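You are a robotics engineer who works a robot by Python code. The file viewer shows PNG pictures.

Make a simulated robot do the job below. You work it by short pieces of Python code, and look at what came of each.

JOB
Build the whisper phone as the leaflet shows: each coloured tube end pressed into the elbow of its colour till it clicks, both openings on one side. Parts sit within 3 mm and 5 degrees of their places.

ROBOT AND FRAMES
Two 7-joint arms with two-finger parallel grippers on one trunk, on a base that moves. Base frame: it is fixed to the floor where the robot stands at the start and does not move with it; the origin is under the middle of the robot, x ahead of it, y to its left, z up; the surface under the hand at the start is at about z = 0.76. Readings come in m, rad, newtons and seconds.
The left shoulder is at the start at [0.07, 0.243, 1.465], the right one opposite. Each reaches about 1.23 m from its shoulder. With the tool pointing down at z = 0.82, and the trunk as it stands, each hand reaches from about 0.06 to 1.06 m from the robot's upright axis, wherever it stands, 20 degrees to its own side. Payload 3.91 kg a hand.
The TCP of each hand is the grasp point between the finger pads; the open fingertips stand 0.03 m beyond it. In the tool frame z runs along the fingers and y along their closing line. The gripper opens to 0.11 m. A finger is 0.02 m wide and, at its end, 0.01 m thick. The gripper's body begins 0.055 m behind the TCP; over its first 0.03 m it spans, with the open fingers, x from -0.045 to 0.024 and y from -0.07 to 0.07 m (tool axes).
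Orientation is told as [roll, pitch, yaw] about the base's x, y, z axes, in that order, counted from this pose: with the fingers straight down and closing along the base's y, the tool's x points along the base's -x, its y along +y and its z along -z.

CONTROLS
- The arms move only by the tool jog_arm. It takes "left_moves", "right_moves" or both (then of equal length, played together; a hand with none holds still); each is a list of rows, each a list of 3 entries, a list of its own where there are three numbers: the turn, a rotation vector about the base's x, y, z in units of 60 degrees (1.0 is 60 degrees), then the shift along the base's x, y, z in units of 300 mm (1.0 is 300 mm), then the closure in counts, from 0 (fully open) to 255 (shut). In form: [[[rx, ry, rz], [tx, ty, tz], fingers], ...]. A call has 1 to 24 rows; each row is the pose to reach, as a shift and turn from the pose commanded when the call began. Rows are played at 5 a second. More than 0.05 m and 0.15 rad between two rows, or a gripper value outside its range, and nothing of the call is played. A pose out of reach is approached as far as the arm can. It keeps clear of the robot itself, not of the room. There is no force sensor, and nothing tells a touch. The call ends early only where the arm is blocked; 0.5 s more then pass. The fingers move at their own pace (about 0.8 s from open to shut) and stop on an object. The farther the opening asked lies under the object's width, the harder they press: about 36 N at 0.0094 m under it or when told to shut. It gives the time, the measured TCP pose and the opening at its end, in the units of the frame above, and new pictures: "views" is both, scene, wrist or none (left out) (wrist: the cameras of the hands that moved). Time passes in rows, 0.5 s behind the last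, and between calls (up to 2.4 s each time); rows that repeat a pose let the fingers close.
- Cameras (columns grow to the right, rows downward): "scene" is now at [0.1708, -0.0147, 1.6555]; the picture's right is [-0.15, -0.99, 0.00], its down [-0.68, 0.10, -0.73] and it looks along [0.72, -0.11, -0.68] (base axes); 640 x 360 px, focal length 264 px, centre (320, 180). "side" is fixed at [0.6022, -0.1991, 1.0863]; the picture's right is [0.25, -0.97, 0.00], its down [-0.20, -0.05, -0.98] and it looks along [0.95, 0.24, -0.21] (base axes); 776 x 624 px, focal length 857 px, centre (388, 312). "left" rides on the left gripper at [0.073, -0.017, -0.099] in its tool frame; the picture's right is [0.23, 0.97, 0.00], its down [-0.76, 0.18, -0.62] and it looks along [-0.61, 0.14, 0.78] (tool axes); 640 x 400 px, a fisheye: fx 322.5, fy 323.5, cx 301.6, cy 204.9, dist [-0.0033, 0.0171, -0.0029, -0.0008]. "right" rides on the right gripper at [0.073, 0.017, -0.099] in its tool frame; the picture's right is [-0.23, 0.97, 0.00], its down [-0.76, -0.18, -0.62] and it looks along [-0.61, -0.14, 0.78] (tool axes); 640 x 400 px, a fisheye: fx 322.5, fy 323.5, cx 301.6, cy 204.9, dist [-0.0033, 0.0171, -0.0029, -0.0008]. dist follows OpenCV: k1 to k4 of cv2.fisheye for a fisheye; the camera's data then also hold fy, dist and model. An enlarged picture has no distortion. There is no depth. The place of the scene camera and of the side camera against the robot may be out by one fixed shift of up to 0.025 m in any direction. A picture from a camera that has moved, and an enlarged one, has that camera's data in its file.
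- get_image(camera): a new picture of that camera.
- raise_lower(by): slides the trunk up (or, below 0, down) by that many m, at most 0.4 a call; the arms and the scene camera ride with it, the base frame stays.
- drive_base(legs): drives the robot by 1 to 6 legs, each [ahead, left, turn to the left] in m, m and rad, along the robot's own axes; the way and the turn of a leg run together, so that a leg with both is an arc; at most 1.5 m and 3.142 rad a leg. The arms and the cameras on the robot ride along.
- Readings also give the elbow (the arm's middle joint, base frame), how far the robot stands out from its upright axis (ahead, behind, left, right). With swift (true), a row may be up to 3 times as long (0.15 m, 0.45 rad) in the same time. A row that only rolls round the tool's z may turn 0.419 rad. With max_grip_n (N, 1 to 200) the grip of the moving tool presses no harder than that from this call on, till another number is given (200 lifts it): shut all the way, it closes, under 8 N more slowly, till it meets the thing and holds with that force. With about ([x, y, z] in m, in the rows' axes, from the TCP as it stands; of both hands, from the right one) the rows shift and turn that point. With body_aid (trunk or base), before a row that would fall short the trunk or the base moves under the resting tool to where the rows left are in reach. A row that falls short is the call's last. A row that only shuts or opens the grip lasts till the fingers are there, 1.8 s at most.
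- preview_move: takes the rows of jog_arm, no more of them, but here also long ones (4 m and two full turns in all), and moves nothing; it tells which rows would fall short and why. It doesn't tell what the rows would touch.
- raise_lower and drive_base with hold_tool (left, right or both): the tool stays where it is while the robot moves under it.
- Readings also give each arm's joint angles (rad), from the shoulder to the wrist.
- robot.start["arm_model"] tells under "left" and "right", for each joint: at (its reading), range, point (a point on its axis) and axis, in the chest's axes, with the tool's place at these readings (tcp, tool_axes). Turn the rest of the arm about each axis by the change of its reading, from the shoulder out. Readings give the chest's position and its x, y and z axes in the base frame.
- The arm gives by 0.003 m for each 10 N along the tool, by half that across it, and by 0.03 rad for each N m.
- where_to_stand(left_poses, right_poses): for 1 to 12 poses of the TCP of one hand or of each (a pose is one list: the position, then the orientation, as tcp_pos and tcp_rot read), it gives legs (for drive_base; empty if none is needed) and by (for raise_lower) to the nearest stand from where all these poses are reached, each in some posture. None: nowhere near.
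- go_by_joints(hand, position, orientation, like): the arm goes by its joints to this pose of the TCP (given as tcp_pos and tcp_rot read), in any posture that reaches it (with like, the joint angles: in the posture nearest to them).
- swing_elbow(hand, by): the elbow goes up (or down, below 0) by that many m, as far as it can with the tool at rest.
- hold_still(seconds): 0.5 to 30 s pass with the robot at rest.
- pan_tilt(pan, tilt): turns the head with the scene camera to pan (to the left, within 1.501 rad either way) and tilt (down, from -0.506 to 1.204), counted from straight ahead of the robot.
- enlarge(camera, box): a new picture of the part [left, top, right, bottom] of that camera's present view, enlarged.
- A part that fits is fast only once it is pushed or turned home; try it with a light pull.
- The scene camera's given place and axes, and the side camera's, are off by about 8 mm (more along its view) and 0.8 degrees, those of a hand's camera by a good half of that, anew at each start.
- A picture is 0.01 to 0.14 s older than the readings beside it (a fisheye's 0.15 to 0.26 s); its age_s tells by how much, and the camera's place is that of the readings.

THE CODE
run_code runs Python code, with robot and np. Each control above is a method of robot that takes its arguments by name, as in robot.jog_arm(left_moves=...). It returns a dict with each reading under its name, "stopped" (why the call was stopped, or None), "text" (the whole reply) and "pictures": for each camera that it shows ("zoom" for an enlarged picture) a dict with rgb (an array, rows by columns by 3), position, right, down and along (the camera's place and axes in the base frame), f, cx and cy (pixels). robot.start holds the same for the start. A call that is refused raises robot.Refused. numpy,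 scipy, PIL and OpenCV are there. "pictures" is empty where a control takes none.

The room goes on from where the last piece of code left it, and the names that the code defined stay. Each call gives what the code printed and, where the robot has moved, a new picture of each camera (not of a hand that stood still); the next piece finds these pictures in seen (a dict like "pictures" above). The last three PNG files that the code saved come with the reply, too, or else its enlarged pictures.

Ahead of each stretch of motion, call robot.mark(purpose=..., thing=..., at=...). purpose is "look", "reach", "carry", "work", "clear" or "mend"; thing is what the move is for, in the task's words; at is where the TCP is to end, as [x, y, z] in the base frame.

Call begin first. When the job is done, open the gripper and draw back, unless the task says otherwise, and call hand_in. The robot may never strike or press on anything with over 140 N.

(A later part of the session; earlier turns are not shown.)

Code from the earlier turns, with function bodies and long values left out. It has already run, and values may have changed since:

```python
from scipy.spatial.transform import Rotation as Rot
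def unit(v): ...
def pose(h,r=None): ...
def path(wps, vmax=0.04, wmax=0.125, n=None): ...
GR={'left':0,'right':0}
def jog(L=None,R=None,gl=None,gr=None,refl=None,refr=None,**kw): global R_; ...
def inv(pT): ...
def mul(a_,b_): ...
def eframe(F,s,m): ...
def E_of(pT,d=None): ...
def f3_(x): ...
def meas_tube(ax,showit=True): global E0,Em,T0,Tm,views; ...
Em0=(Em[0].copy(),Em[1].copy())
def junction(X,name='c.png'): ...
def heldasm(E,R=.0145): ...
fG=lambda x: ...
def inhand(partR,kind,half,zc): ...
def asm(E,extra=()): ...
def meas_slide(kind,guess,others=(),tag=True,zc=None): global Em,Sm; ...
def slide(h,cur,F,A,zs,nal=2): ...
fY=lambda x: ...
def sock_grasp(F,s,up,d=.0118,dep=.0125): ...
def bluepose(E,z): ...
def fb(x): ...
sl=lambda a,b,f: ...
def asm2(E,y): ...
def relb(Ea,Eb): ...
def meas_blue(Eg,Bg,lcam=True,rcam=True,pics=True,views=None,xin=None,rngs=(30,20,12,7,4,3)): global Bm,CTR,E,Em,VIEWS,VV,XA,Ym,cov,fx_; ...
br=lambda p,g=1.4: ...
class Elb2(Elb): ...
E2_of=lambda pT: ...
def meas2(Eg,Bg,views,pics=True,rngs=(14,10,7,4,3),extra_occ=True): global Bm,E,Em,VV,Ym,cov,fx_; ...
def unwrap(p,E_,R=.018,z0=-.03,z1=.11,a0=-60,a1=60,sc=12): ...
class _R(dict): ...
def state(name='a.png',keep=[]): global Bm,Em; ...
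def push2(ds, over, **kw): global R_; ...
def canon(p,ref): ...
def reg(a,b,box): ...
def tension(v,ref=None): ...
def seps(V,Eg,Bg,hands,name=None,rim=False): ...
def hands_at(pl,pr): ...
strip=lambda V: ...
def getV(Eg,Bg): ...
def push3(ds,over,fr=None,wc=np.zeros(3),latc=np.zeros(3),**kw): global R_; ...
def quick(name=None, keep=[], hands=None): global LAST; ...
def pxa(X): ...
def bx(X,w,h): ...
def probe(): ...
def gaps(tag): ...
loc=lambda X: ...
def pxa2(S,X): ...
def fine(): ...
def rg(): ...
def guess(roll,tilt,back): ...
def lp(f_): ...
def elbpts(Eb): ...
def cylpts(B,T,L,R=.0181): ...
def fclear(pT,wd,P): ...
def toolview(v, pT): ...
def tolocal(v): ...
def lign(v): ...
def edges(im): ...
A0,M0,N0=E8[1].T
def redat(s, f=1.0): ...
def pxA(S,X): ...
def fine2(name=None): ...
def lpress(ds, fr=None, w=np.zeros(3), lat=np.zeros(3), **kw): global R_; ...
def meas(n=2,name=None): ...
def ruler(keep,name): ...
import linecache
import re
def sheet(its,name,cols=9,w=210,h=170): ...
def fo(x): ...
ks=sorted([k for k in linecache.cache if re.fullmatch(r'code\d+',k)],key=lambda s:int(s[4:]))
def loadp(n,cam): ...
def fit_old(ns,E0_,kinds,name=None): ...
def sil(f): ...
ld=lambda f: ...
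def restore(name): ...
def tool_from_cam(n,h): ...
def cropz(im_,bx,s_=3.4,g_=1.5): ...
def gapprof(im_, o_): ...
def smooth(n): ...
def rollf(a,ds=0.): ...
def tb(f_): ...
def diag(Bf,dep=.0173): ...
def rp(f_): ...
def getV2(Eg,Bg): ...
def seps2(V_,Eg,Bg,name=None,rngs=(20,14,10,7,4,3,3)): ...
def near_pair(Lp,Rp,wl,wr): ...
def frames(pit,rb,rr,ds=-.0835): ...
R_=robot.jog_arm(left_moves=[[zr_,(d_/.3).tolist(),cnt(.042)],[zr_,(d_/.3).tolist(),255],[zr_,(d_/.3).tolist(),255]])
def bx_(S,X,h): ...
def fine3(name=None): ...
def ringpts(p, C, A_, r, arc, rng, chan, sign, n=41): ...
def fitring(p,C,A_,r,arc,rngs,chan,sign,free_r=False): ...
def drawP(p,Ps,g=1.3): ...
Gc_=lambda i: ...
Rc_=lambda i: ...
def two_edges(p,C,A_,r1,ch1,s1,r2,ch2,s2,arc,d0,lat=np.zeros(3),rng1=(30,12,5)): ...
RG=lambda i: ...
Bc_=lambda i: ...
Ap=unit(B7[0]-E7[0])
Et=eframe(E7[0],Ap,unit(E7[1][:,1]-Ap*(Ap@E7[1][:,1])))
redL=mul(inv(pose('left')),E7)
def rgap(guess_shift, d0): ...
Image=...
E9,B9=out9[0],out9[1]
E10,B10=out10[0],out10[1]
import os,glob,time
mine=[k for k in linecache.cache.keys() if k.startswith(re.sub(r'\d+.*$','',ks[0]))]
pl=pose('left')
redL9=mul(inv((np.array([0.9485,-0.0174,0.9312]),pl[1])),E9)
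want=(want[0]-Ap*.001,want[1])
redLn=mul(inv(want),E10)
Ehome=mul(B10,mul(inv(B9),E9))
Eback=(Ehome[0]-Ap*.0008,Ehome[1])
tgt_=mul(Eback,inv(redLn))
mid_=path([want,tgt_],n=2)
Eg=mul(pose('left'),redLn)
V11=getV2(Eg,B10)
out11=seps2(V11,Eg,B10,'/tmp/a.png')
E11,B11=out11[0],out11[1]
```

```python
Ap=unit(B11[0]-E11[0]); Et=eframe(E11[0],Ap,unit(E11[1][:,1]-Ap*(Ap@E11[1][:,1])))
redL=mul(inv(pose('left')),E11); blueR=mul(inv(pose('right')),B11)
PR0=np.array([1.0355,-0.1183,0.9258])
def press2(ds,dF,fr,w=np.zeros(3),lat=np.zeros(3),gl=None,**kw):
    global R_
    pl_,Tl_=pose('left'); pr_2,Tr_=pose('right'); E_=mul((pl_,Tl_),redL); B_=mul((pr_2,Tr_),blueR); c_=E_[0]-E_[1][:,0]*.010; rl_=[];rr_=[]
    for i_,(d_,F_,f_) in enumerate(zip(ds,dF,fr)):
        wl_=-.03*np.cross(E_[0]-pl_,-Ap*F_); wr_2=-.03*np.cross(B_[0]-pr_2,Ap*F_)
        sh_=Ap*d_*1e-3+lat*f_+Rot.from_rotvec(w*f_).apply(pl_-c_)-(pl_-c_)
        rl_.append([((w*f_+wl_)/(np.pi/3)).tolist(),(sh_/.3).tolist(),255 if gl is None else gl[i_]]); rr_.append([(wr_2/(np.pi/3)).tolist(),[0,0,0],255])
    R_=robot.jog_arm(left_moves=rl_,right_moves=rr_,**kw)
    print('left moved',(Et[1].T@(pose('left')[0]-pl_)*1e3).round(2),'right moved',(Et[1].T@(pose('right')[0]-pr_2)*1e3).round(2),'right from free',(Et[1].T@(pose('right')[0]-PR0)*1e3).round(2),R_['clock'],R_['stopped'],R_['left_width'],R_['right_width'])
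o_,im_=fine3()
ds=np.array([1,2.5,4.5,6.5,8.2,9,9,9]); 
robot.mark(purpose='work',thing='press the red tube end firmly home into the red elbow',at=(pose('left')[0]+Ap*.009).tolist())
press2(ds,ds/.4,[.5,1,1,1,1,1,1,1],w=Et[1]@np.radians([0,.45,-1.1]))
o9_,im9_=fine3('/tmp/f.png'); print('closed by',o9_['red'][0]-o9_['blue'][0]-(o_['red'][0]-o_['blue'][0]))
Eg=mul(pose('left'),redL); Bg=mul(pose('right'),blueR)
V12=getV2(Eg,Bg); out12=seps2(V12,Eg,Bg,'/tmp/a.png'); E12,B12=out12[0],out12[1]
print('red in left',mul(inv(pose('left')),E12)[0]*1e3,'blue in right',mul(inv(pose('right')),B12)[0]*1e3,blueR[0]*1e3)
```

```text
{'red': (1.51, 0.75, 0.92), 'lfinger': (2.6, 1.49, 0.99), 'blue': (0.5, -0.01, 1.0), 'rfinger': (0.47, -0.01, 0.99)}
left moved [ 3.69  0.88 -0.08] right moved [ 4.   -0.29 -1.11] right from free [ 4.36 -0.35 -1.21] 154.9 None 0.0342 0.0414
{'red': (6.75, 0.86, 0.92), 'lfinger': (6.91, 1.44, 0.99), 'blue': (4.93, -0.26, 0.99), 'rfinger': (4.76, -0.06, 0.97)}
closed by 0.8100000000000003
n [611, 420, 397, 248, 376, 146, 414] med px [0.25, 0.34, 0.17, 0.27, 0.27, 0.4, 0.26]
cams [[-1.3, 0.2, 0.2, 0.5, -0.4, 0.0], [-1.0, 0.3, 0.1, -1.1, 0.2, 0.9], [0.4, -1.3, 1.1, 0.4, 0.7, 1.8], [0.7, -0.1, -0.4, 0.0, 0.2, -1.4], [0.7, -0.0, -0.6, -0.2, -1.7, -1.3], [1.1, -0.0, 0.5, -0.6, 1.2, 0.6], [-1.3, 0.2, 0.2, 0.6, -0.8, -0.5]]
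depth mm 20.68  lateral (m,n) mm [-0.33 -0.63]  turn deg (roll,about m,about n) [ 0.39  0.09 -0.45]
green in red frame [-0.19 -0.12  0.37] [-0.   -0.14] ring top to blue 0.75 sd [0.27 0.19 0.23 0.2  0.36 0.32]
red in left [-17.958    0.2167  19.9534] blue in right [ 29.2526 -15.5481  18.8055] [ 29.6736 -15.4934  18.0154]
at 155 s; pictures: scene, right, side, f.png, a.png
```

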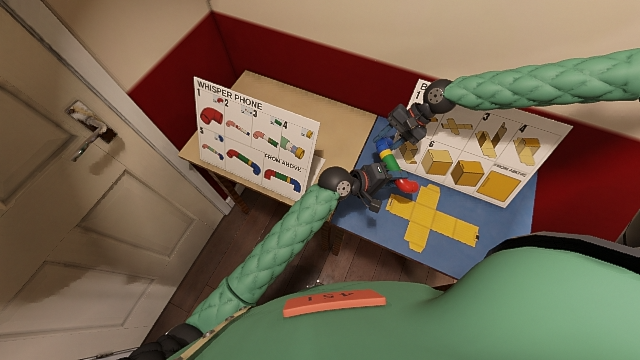

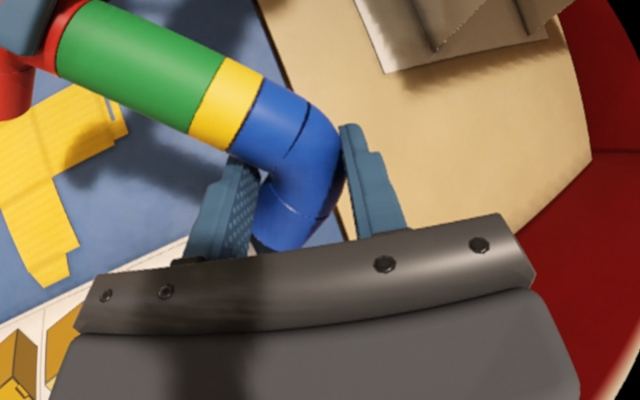

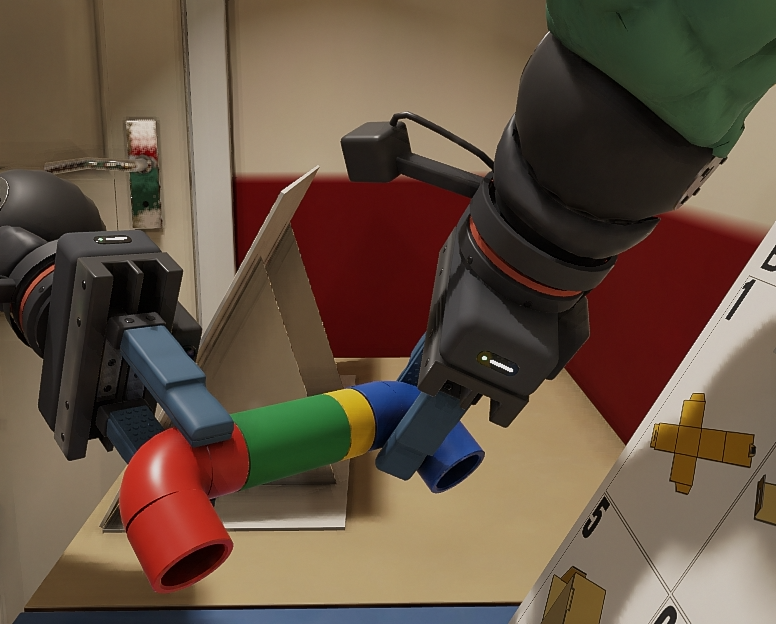

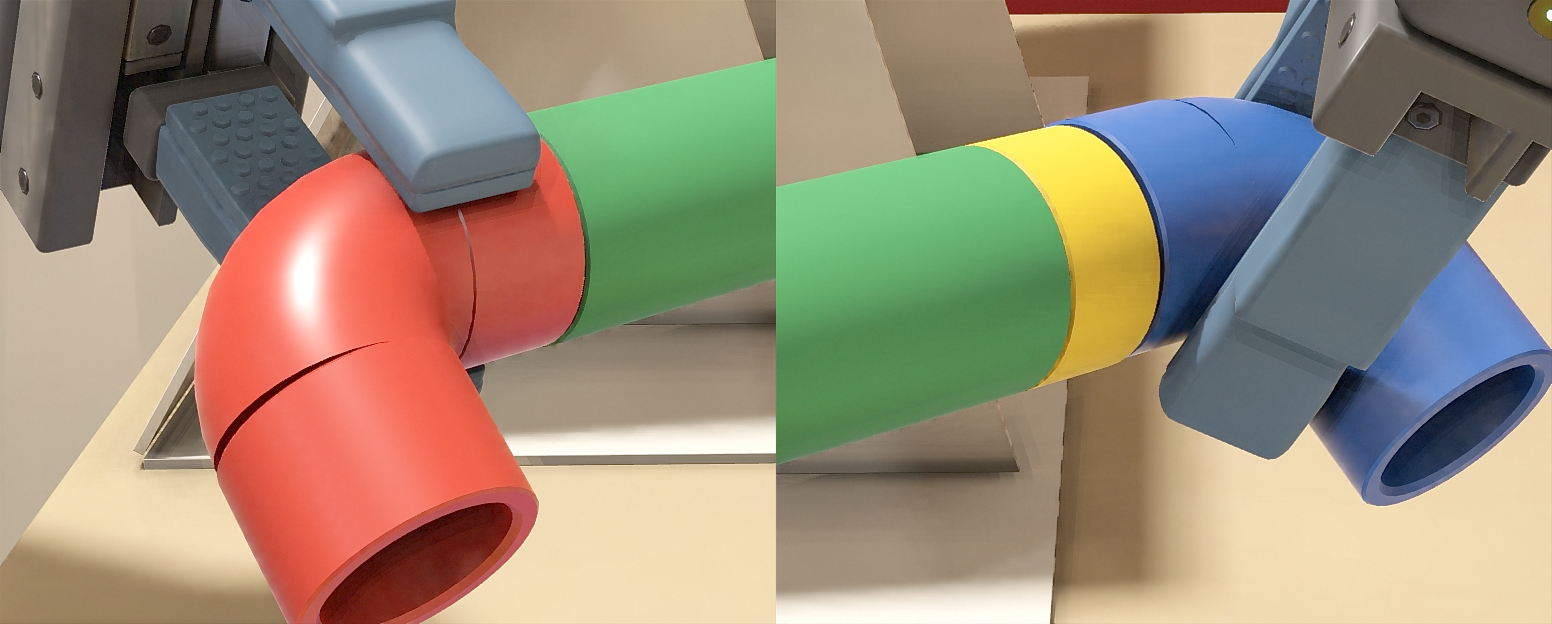

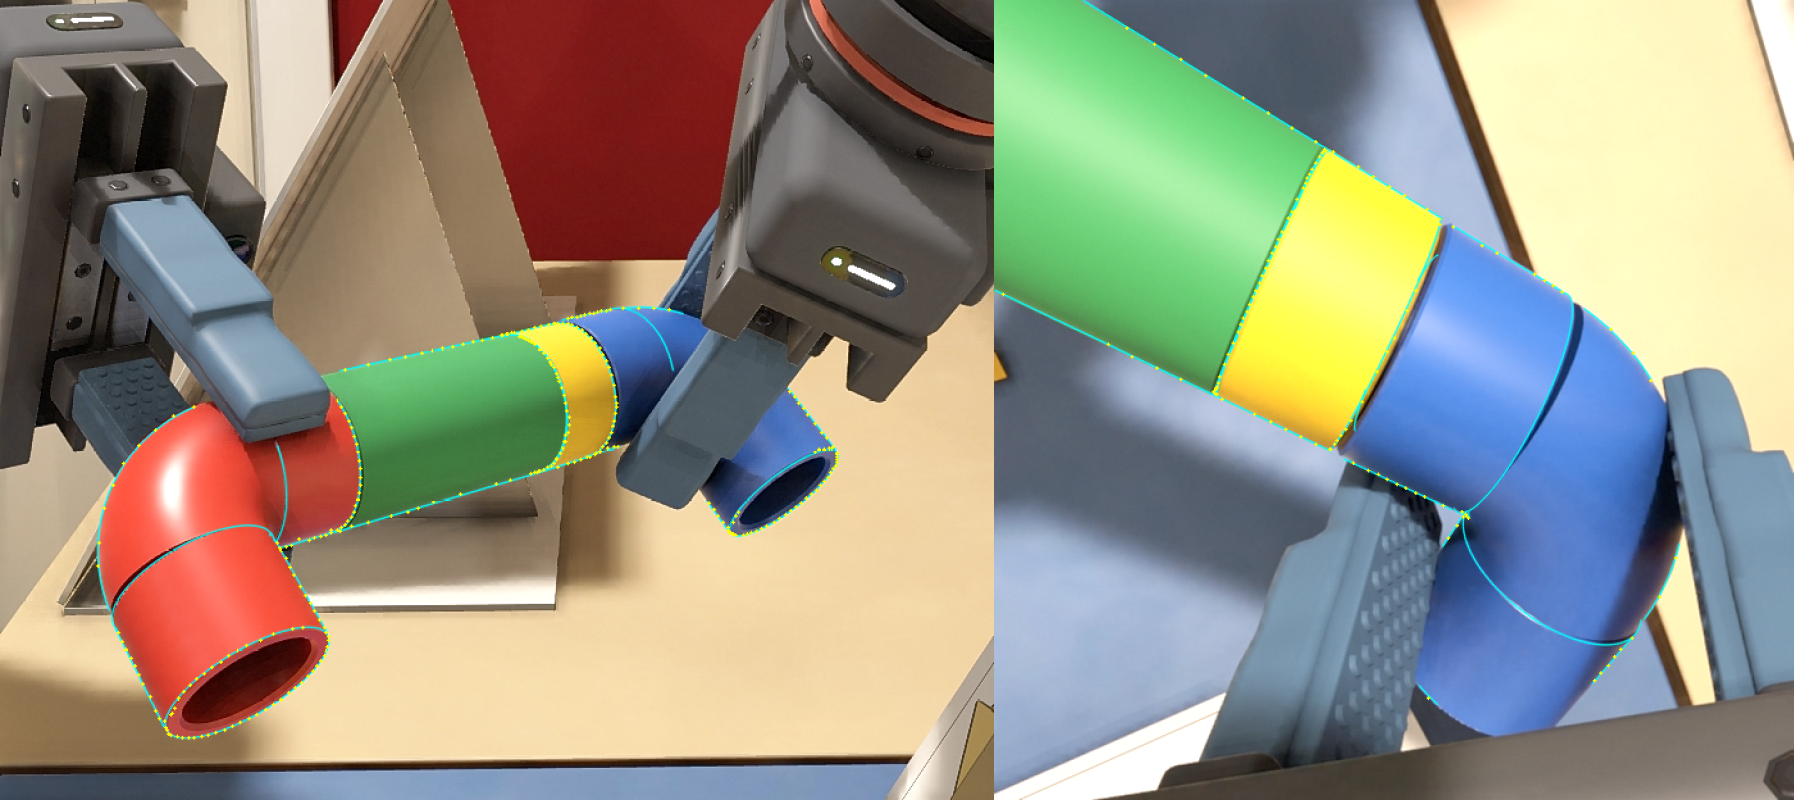

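```python
Ap=unit(B12[0]-E12[0]); redL=mul(inv(pose('left')),E12); blueR=mul(inv(pose('right')),B12)
ds=-np.array([2,5,7.5,8.5,8.5,8.5,8.5,8.5])
robot.mark(purpose='clear',thing='red elbow',at=(pose('left')[0]-Ap*.004).tolist())
press2(ds,ds/.38,np.zeros(8),gl=[255]*5+[148]*3); GR['left']=148
Bg=mul(pose('right'),blueR); Eg=mul(Bg,mul(inv(B12),E12))
o10_,im10_=fine3('/tmp/f.png')
V13=getV2(Eg,Bg); out13=seps2(V13,Eg,Bg,'/tmp/a.png'); E13,B13=out13[0],out13[1]
print('red in left',mul(inv(pose('left')),E13)[0]*1e3,'blue in right',mul(inv(pose('right')),B13)[0]*1e3,blueR[0]*1e3)
```

```text
left moved [-1.37 -1.21 -0.66] right moved [-5.61  0.62  0.46] right from free [-1.26  0.27 -0.75] 157.0 None 0.0459 0.0414
{'red': (0.14, 1.08, 0.8), 'lfinger': (6.26, -4.17, 0.97), 'blue': (-0.48, 0.03, 1.0), 'rfinger': (-0.46, 0.11, 0.99)}
n [558, 404, 401, 259, 373, 220, 397] med px [0.35, 0.28, 0.15, 0.28, 0.25, 0.18, 0.24]
cams [[-1.9, 0.0, 0.2, 0.5, -0.5, 0.5], [-1.5, 0.2, 0.1, -1.0, 0.3, -0.2], [0.1, -1.8, 0.5, 0.5, 0.5, 0.7], [1.5, -0.2, -0.4, -0.2, -0.2, -0.5], [1.5, -0.1, -0.5, 0.1, 0.3, -0.6], [0.2, 1.1, 0.3, -0.2, 0.7, 0.6], [-2.0, -0.1, 0.2, 0.1, -0.5, -0.3]]
depth mm 20.14  lateral (m,n) mm [2.54 2.39]  turn deg (roll,about m,about n) [-3.3  -1.81  1.26]
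green in red frame [0.49 0.5  0.63] [1.63 1.8 ] ring top to blue 0.73 sd [0.27 0.17 0.22 0.19 0.36 0.31]
red in left [-13.7661   1.1286  20.6394] blue in right [ 29.1125 -14.7932  18.952 ] [ 29.2526 -15.5481  18.8055]
at 157 s; pictures: scene, right, left, side, f.png, a.png
```

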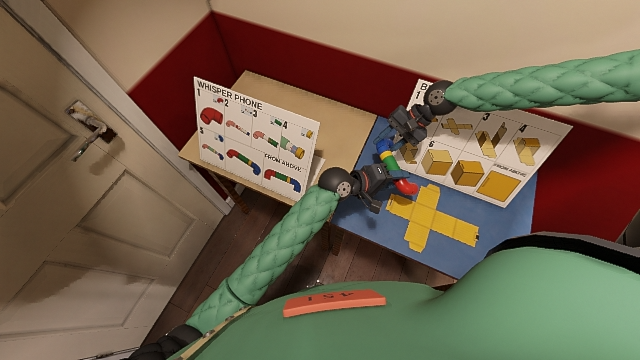

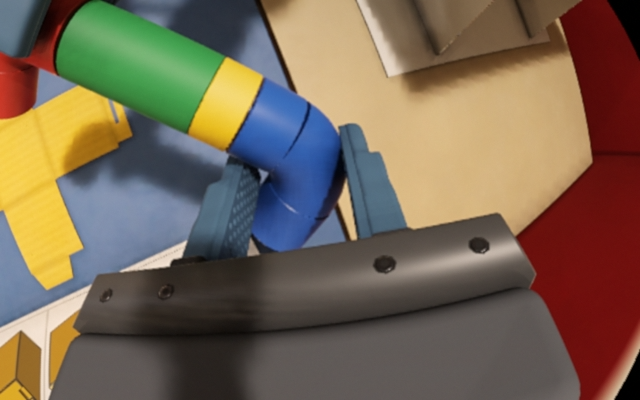

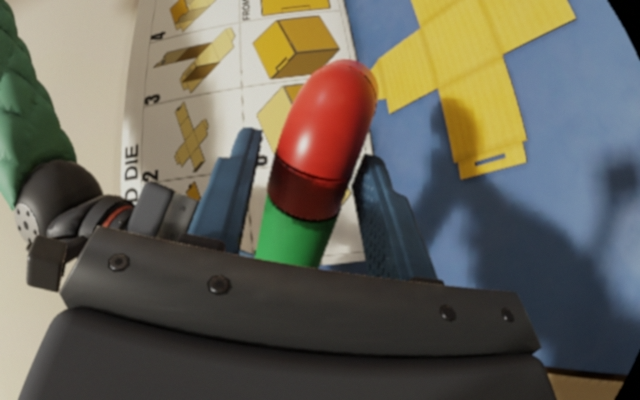

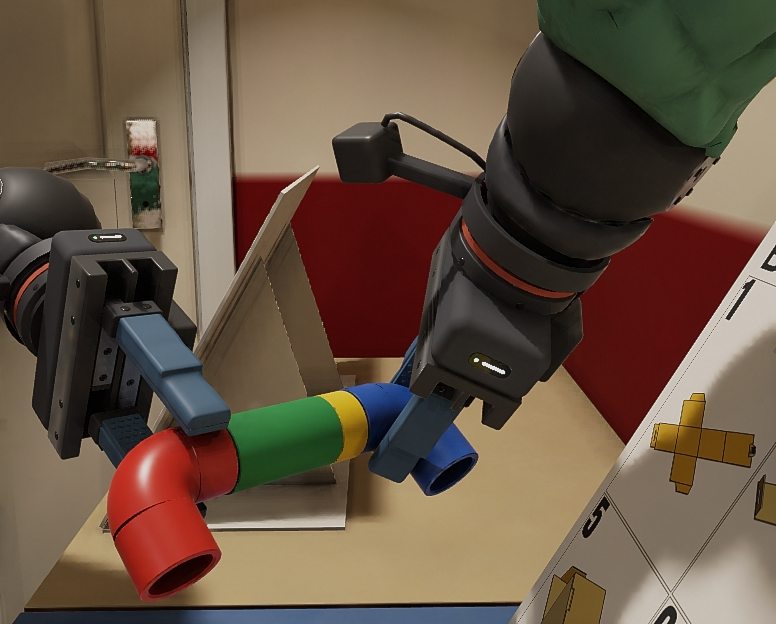

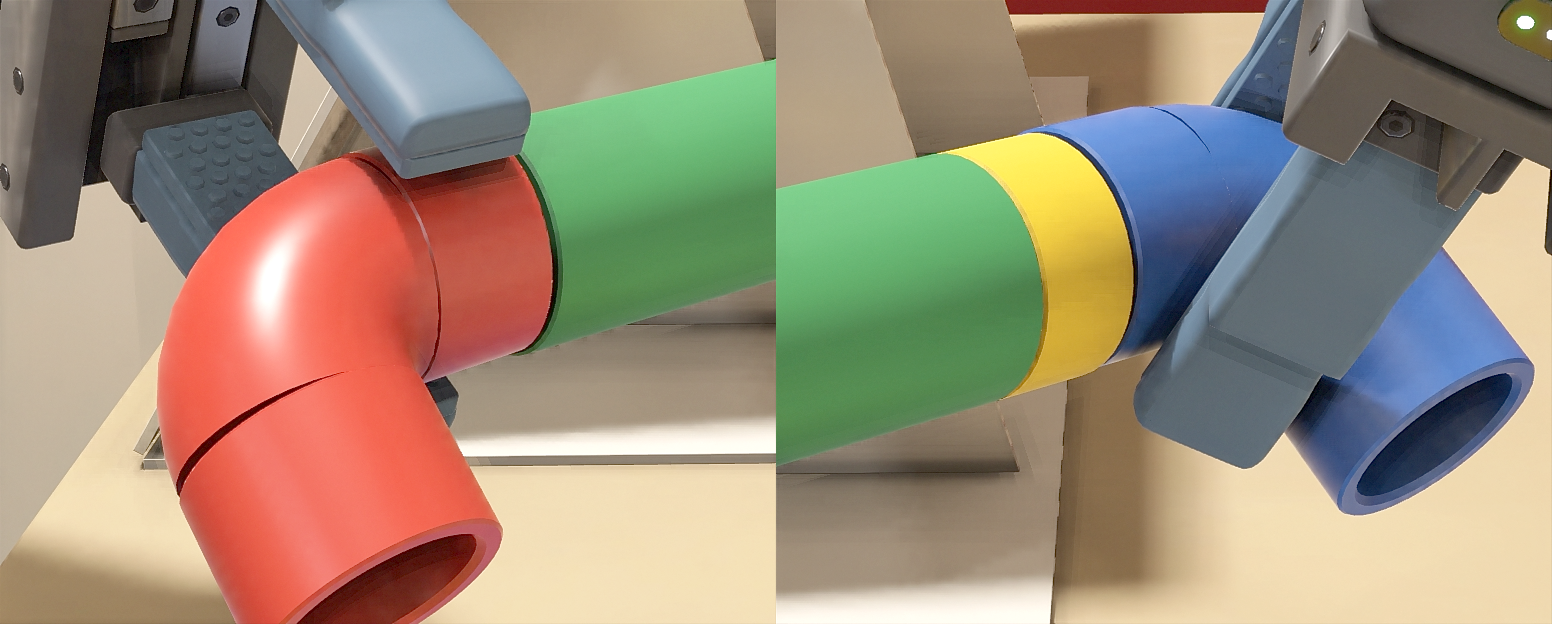

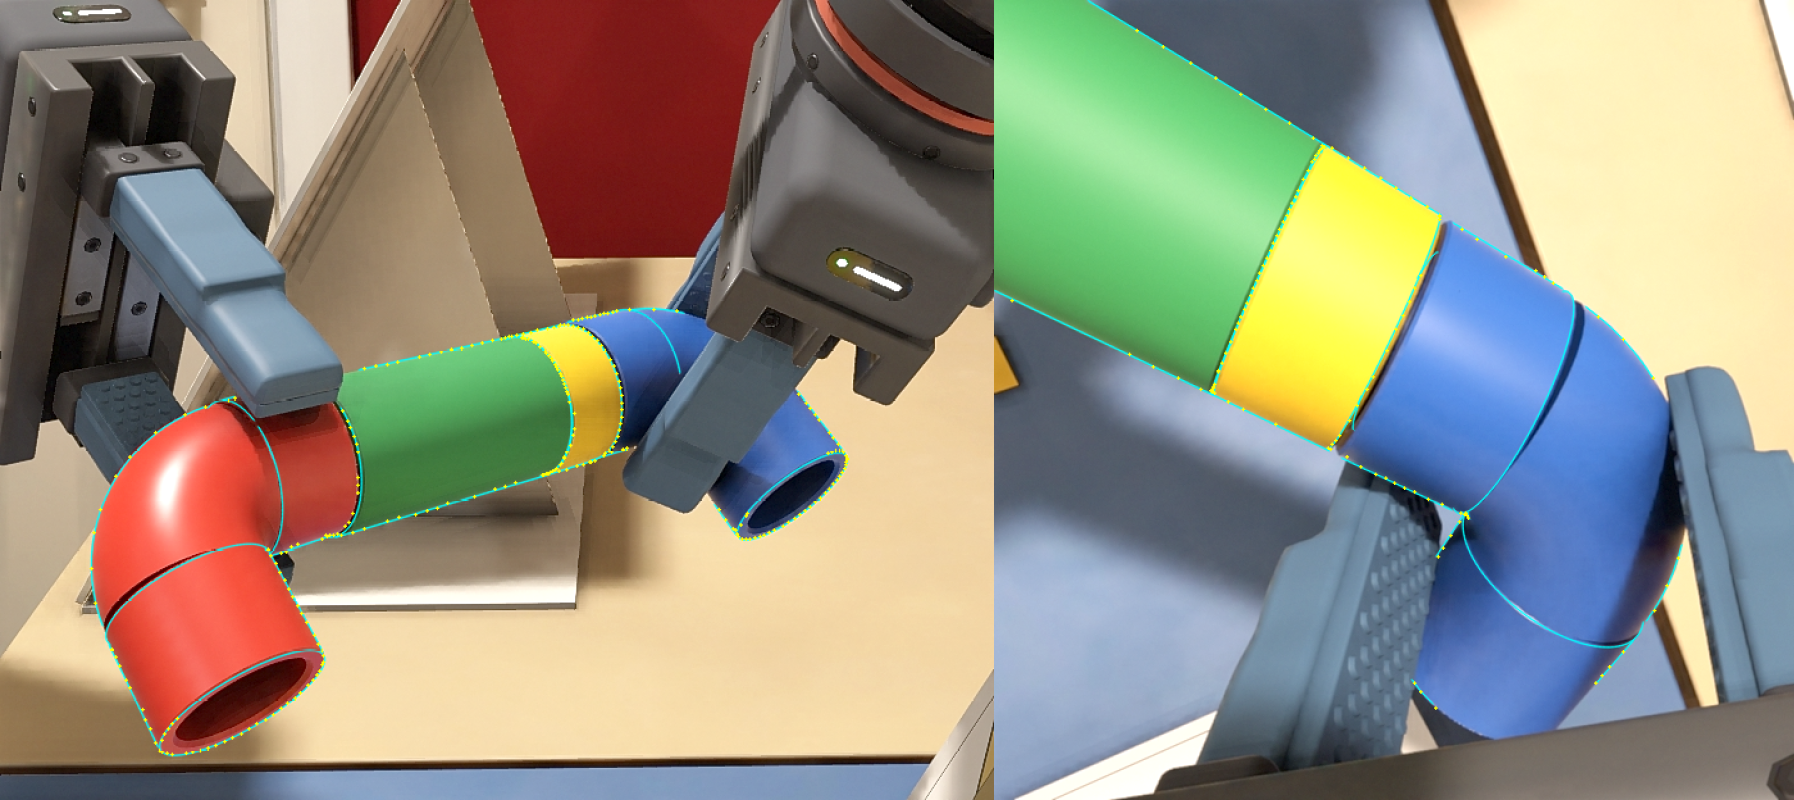

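```python
print('A0',A0,np.degrees(np.arccos(A0[2])),'Em0',Em0)
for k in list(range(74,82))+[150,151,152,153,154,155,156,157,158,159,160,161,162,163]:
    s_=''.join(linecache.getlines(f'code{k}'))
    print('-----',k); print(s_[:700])
```

```text
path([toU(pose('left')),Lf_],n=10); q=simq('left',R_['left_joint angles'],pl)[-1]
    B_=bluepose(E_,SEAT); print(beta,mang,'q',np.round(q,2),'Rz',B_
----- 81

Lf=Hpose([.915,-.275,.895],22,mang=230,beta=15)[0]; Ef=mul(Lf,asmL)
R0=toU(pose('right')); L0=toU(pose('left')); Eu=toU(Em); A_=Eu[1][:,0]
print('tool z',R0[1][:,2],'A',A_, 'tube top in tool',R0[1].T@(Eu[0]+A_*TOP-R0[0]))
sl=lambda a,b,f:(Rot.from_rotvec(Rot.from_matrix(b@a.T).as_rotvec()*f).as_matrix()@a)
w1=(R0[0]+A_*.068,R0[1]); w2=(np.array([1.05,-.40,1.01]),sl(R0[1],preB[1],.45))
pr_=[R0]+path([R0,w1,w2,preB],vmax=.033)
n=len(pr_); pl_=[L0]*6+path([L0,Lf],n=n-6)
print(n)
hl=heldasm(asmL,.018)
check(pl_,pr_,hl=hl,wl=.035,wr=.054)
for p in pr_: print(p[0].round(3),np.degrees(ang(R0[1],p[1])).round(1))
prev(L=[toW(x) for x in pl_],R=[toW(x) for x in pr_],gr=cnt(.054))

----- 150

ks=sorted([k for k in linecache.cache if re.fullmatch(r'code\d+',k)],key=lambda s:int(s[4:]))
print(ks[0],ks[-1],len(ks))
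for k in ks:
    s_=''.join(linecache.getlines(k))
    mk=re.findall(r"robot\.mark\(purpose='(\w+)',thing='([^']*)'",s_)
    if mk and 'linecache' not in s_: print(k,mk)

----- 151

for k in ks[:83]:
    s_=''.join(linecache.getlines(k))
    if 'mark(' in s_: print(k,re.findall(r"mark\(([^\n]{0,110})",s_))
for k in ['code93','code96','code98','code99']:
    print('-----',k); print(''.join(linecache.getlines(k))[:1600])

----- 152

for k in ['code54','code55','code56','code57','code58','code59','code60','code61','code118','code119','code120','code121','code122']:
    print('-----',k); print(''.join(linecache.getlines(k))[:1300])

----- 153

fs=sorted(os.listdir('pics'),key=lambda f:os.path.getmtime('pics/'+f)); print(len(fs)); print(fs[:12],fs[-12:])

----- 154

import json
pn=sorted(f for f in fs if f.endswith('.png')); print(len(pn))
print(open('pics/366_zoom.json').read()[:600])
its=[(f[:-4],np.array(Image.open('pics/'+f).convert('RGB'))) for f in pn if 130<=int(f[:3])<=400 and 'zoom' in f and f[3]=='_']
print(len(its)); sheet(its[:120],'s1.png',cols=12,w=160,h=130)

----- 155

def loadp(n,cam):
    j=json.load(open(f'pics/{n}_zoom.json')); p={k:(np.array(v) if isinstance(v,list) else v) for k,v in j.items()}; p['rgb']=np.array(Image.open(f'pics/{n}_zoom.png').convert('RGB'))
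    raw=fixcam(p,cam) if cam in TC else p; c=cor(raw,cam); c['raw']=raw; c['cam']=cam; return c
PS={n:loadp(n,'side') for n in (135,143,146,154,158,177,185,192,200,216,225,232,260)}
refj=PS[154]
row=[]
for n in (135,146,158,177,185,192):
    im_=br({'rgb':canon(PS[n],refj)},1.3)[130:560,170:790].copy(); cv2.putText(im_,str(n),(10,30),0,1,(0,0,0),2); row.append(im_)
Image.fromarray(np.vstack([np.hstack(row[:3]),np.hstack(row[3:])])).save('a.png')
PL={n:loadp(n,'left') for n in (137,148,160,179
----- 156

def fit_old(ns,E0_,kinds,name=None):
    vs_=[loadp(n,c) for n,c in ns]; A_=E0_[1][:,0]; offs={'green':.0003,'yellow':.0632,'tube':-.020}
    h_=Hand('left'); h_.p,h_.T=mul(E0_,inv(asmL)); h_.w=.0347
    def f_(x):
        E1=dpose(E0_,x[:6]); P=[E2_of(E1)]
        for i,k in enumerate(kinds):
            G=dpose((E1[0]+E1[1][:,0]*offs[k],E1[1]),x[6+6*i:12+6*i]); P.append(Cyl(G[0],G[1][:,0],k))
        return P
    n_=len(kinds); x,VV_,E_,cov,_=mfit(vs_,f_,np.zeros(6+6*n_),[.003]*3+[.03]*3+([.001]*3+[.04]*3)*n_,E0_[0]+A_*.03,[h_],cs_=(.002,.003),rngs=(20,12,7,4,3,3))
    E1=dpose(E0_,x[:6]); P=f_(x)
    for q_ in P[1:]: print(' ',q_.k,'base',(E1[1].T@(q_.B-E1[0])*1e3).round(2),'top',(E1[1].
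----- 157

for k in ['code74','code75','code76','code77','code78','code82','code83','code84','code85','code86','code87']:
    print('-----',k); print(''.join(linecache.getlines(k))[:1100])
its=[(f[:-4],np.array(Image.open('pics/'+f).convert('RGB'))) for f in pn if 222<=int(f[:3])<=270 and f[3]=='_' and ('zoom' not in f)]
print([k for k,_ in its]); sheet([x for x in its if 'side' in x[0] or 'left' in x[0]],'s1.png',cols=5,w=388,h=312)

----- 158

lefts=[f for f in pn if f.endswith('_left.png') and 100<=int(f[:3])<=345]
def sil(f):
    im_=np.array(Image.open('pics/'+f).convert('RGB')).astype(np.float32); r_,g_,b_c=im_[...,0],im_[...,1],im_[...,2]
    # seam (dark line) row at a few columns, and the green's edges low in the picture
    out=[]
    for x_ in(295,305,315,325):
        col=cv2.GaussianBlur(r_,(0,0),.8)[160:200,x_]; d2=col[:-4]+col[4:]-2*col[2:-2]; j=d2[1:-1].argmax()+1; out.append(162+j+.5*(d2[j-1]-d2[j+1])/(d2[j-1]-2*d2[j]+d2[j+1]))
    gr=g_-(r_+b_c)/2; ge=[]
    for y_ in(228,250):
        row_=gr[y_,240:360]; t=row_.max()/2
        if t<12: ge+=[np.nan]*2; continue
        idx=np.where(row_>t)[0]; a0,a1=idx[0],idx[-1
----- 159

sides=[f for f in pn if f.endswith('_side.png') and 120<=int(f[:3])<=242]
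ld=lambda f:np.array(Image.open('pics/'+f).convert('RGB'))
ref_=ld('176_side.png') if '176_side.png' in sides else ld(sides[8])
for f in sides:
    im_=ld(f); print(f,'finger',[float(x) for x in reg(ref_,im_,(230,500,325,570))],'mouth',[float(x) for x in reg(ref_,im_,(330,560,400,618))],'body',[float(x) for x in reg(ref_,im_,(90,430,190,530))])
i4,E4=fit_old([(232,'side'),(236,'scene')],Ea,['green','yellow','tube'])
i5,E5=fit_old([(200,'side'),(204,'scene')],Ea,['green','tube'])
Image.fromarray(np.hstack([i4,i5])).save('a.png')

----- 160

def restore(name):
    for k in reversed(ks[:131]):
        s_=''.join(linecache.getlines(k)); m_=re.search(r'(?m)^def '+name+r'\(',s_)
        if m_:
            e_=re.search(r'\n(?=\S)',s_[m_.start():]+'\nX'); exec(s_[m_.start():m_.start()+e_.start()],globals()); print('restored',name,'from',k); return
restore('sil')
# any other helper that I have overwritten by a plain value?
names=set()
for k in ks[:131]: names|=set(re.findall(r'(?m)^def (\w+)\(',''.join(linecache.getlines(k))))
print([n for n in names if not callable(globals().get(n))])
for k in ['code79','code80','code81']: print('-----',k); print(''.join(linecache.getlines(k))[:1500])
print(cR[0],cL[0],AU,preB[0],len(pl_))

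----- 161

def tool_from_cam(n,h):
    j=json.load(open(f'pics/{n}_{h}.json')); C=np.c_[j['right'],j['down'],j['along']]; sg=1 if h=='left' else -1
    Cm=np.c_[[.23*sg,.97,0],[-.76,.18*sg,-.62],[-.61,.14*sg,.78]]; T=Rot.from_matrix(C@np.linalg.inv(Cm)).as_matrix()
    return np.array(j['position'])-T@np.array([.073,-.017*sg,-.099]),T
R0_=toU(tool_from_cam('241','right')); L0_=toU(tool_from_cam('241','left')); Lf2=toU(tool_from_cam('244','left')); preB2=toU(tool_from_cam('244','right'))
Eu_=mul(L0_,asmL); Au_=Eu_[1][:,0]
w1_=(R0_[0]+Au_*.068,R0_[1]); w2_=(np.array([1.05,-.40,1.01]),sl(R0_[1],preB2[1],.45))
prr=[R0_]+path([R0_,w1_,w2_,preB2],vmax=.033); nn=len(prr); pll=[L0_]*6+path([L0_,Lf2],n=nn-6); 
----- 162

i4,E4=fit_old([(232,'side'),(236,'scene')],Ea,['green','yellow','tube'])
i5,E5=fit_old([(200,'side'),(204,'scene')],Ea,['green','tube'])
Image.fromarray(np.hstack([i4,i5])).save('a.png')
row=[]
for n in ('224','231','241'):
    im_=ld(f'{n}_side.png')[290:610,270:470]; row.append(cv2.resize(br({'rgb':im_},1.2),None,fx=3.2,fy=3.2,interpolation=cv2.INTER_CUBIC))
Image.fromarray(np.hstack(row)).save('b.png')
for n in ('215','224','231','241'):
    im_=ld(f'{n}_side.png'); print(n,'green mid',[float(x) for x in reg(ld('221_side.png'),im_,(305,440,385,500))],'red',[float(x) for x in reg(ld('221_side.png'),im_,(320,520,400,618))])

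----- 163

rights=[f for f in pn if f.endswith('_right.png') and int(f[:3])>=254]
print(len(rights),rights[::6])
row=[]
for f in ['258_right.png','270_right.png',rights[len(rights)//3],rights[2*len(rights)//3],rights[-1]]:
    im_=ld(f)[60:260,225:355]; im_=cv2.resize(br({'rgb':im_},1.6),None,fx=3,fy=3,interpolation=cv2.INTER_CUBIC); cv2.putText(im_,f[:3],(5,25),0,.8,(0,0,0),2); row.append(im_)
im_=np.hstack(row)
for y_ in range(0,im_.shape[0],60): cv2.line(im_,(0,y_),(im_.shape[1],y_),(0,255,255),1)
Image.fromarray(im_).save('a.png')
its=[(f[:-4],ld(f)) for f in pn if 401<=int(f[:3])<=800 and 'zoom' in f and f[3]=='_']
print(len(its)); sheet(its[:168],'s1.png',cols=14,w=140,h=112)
at 157 s; pictures: none, as the robot has not moved
```

```python
print('A0',A0,np.degrees(np.arccos(A0[2])))
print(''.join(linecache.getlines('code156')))
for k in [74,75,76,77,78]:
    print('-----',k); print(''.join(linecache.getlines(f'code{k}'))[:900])
```

```text
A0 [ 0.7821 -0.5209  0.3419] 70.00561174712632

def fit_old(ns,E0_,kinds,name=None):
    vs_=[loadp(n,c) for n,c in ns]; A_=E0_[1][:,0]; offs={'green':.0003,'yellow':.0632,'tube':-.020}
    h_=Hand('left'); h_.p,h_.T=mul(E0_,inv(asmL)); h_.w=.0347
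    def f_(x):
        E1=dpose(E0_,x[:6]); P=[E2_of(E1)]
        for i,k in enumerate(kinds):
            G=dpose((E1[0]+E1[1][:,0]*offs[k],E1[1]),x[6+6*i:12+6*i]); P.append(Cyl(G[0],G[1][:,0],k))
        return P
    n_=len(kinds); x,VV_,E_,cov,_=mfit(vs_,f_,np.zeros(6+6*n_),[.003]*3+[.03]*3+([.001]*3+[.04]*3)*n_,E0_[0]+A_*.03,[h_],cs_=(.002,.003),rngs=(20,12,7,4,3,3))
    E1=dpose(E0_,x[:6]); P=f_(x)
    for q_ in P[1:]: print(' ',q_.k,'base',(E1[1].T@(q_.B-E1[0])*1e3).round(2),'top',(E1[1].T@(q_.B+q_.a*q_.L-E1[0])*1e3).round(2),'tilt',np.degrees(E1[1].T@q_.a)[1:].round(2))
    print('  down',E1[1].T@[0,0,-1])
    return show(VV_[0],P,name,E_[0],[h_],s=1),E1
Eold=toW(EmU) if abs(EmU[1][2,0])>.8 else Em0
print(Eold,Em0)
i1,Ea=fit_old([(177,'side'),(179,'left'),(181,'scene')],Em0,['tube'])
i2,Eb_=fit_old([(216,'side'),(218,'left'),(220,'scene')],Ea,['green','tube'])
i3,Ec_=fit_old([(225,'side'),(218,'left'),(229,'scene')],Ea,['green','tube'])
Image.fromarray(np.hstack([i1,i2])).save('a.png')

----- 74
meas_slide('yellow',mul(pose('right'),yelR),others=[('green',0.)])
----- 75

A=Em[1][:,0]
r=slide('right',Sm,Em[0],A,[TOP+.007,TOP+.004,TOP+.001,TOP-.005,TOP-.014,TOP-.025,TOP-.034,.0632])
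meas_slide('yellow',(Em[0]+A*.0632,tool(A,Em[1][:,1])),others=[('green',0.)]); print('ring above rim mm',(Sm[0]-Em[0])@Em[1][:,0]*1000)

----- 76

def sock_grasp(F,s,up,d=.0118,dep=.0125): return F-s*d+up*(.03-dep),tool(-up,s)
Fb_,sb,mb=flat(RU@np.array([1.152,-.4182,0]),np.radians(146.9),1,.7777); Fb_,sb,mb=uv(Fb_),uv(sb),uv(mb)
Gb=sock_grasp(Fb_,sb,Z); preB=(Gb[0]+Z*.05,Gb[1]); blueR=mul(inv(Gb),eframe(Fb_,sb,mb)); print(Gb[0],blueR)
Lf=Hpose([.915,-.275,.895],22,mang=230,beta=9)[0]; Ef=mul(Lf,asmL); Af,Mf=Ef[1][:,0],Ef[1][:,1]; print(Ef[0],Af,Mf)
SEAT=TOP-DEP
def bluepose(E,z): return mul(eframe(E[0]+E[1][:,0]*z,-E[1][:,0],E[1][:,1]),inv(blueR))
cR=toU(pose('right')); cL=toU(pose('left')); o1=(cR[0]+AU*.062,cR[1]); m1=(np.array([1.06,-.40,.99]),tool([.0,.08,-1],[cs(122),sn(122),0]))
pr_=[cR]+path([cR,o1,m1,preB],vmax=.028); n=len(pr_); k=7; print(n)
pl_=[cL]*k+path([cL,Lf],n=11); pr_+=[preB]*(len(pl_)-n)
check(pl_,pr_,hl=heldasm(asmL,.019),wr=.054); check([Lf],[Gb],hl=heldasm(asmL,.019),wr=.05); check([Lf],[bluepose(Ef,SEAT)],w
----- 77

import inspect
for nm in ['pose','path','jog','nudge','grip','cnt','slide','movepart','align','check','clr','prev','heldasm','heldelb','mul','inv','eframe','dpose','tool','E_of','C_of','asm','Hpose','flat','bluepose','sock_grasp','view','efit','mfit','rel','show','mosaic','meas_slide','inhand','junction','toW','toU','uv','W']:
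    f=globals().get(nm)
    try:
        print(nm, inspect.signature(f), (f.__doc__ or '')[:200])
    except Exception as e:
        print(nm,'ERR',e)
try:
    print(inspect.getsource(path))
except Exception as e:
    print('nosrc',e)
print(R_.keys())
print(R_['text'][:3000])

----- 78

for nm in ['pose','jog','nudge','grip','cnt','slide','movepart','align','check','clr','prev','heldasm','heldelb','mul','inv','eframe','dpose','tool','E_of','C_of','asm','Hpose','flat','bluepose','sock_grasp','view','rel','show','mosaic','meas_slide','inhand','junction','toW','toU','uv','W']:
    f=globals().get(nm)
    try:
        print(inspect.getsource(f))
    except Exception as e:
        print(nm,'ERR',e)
at 157 s; pictures: none, as the robot has not moved
```

```python
print(Em0)
i1,Ea=fit_old([(177,'side'),(179,'left'),(181,'scene')],Em0,['tube'])
i5,E5o=fit_old([(200,'side'),(204,'scene')],Ea,['green','tube'])
i2,Eb_=fit_old([(216,'side'),(218,'left'),(220,'scene')],Ea,['green','tube'])
i4,E4o=fit_old([(232,'side'),(236,'scene')],Ea,['green','yellow','tube'])
Image.fromarray(np.vstack([np.hstack([i1,i5]),np.hstack([i2,i4])])).save('/tmp/a.png')
```

```text
(array([ 0.9903, -0.0784,  0.8846]), array([[-0.0111,  0.1222,  0.9924],
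       [-0.3558, -0.9281,  0.1103],
       [ 0.9345, -0.3518,  0.0538]]))
n [420, 2, 297] med px [0.19, 0.56, 0.1]
cams [[-0.8, 0.9, -0.5, 0.3, 0.3, 0.1], [0.3, 0.1, 0.0, -0.0, 0.0, 0.0], [0.4, -1.0, 0.4, -0.2, -0.3, -0.1]]
  tube base [-19.73   0.05   0.01] top [100.77   0.07  -0.73] tilt [ 0.01 -0.35]
  down [-0.938   0.3426 -0.0532]
n [352, 227] med px [0.31, 0.52]
cams [[-0.6, 0.6, -0.7, 0.2, -0.2, -0.0], [0.8, -0.7, 0.8, -0.2, 0.3, 0.0]]
  green base [ 0.35 -0.55  0.35] top [63.14 -0.14 -0.32] tilt [ 0.37 -0.61]
  tube base [-19.54   0.48  -0.2 ] top [100.95  -0.12  -1.82] tilt [-0.29 -0.77]
  down [-0.939   0.3389 -0.0592]
n [479, 6, 395] med px [0.25, 0.18, 0.21]
cams [[-0.4, 0.6, -0.7, 0.6, 0.2, 0.0], [-1.7, -0.3, -0.5, 0.0, -0.1, -0.1], [1.7, -0.2, 1.4, -0.5, 0.1, 0.0]]
  green base [-0.08  0.42  0.21] top [62.72  0.79  0.16] tilt [ 0.34 -0.05]
  tube base [-19.73   0.07   0.14] top [100.77   0.29   0.19] tilt [0.11 0.02]
  down [-0.9394  0.338  -0.0569]
n [372, 427] med px [0.25, 0.23]
cams [[-0.8, 0.7, -0.6, 0.5, -0.7, -0.2], [0.7, -0.7, 0.8, -0.4, 0.7, 0.2]]
  green base [0.01 0.69 0.02] top [62.81  0.64 -0.23] tilt [-0.04 -0.23]
  yellow base [63.84 -0.72  0.08] top [81.02 -0.12  0.18] tilt [2.01 0.33]
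  tube base [-20.04  -0.14  -0.15] top [100.46  -0.17  -0.28] tilt [-0.02 -0.06]
  down [-0.9405  0.336  -0.0503]
at 157 s; pictures: a.png
```

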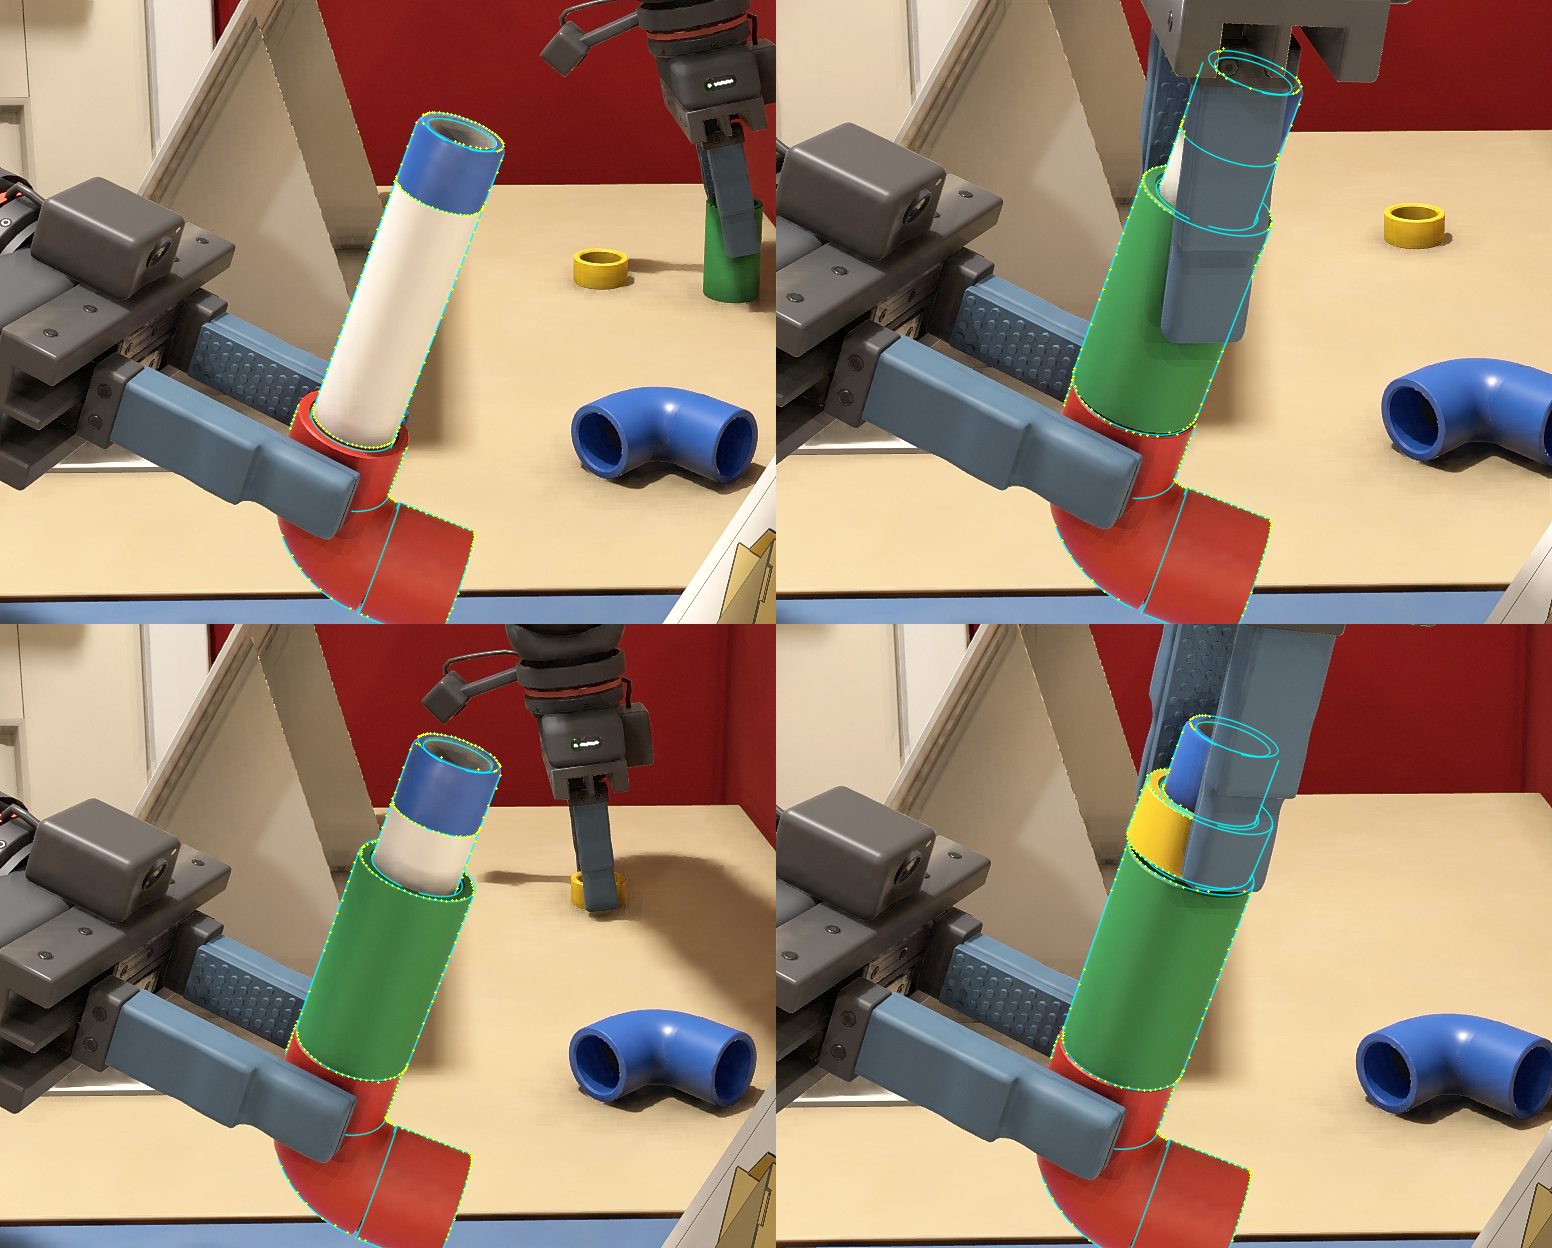

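```python
fs2=sorted(os.listdir('pics')); pn2=[f for f in fs2 if f.endswith('.png') and f[3]=='_' and 238<=int(f[:3])<=300]
its=[(f[:-4],np.array(Image.open('pics/'+f).convert('RGB'))) for f in pn2]
print([k for k,_ in its]); sheet(its,'/tmp/s1.png',cols=10,w=190,h=150)
```

```text
['238_scene', '239_side', '241_left', '241_right', '241_scene', '241_side', '244_left', '244_right', '244_scene', '244_side', '245_right', '246_zoom', '247_side', '248_zoom', '249_side', '250_zoom', '251_right', '252_zoom', '254_right', '255_zoom', '256_side', '257_zoom', '258_left', '258_right', '258_scene', '258_side', '259_side', '260_zoom', '261_scene', '262_zoom', '263_left', '264_zoom', '266_left', '266_right', '266_scene', '266_side', '267_side', '268_zoom', '270_left', '270_right', '270_scene', '270_side', '271_side', '272_zoom', '273_side', '274_zoom', '275_scene', '276_zoom', '277_right', '278_zoom', '279_left', '280_zoom', '281_side', '282_zoom', '283_side', '284_zoom', '285_scene', '286_zoom', '287_right', '288_zoom', '289_left', '290_zoom', '291_right', '292_side', '293_zoom', '294_side', '295_zoom', '296_scene', '297_zoom', '298_left', '299_zoom']
at 157 s; pictures: s1.png
```

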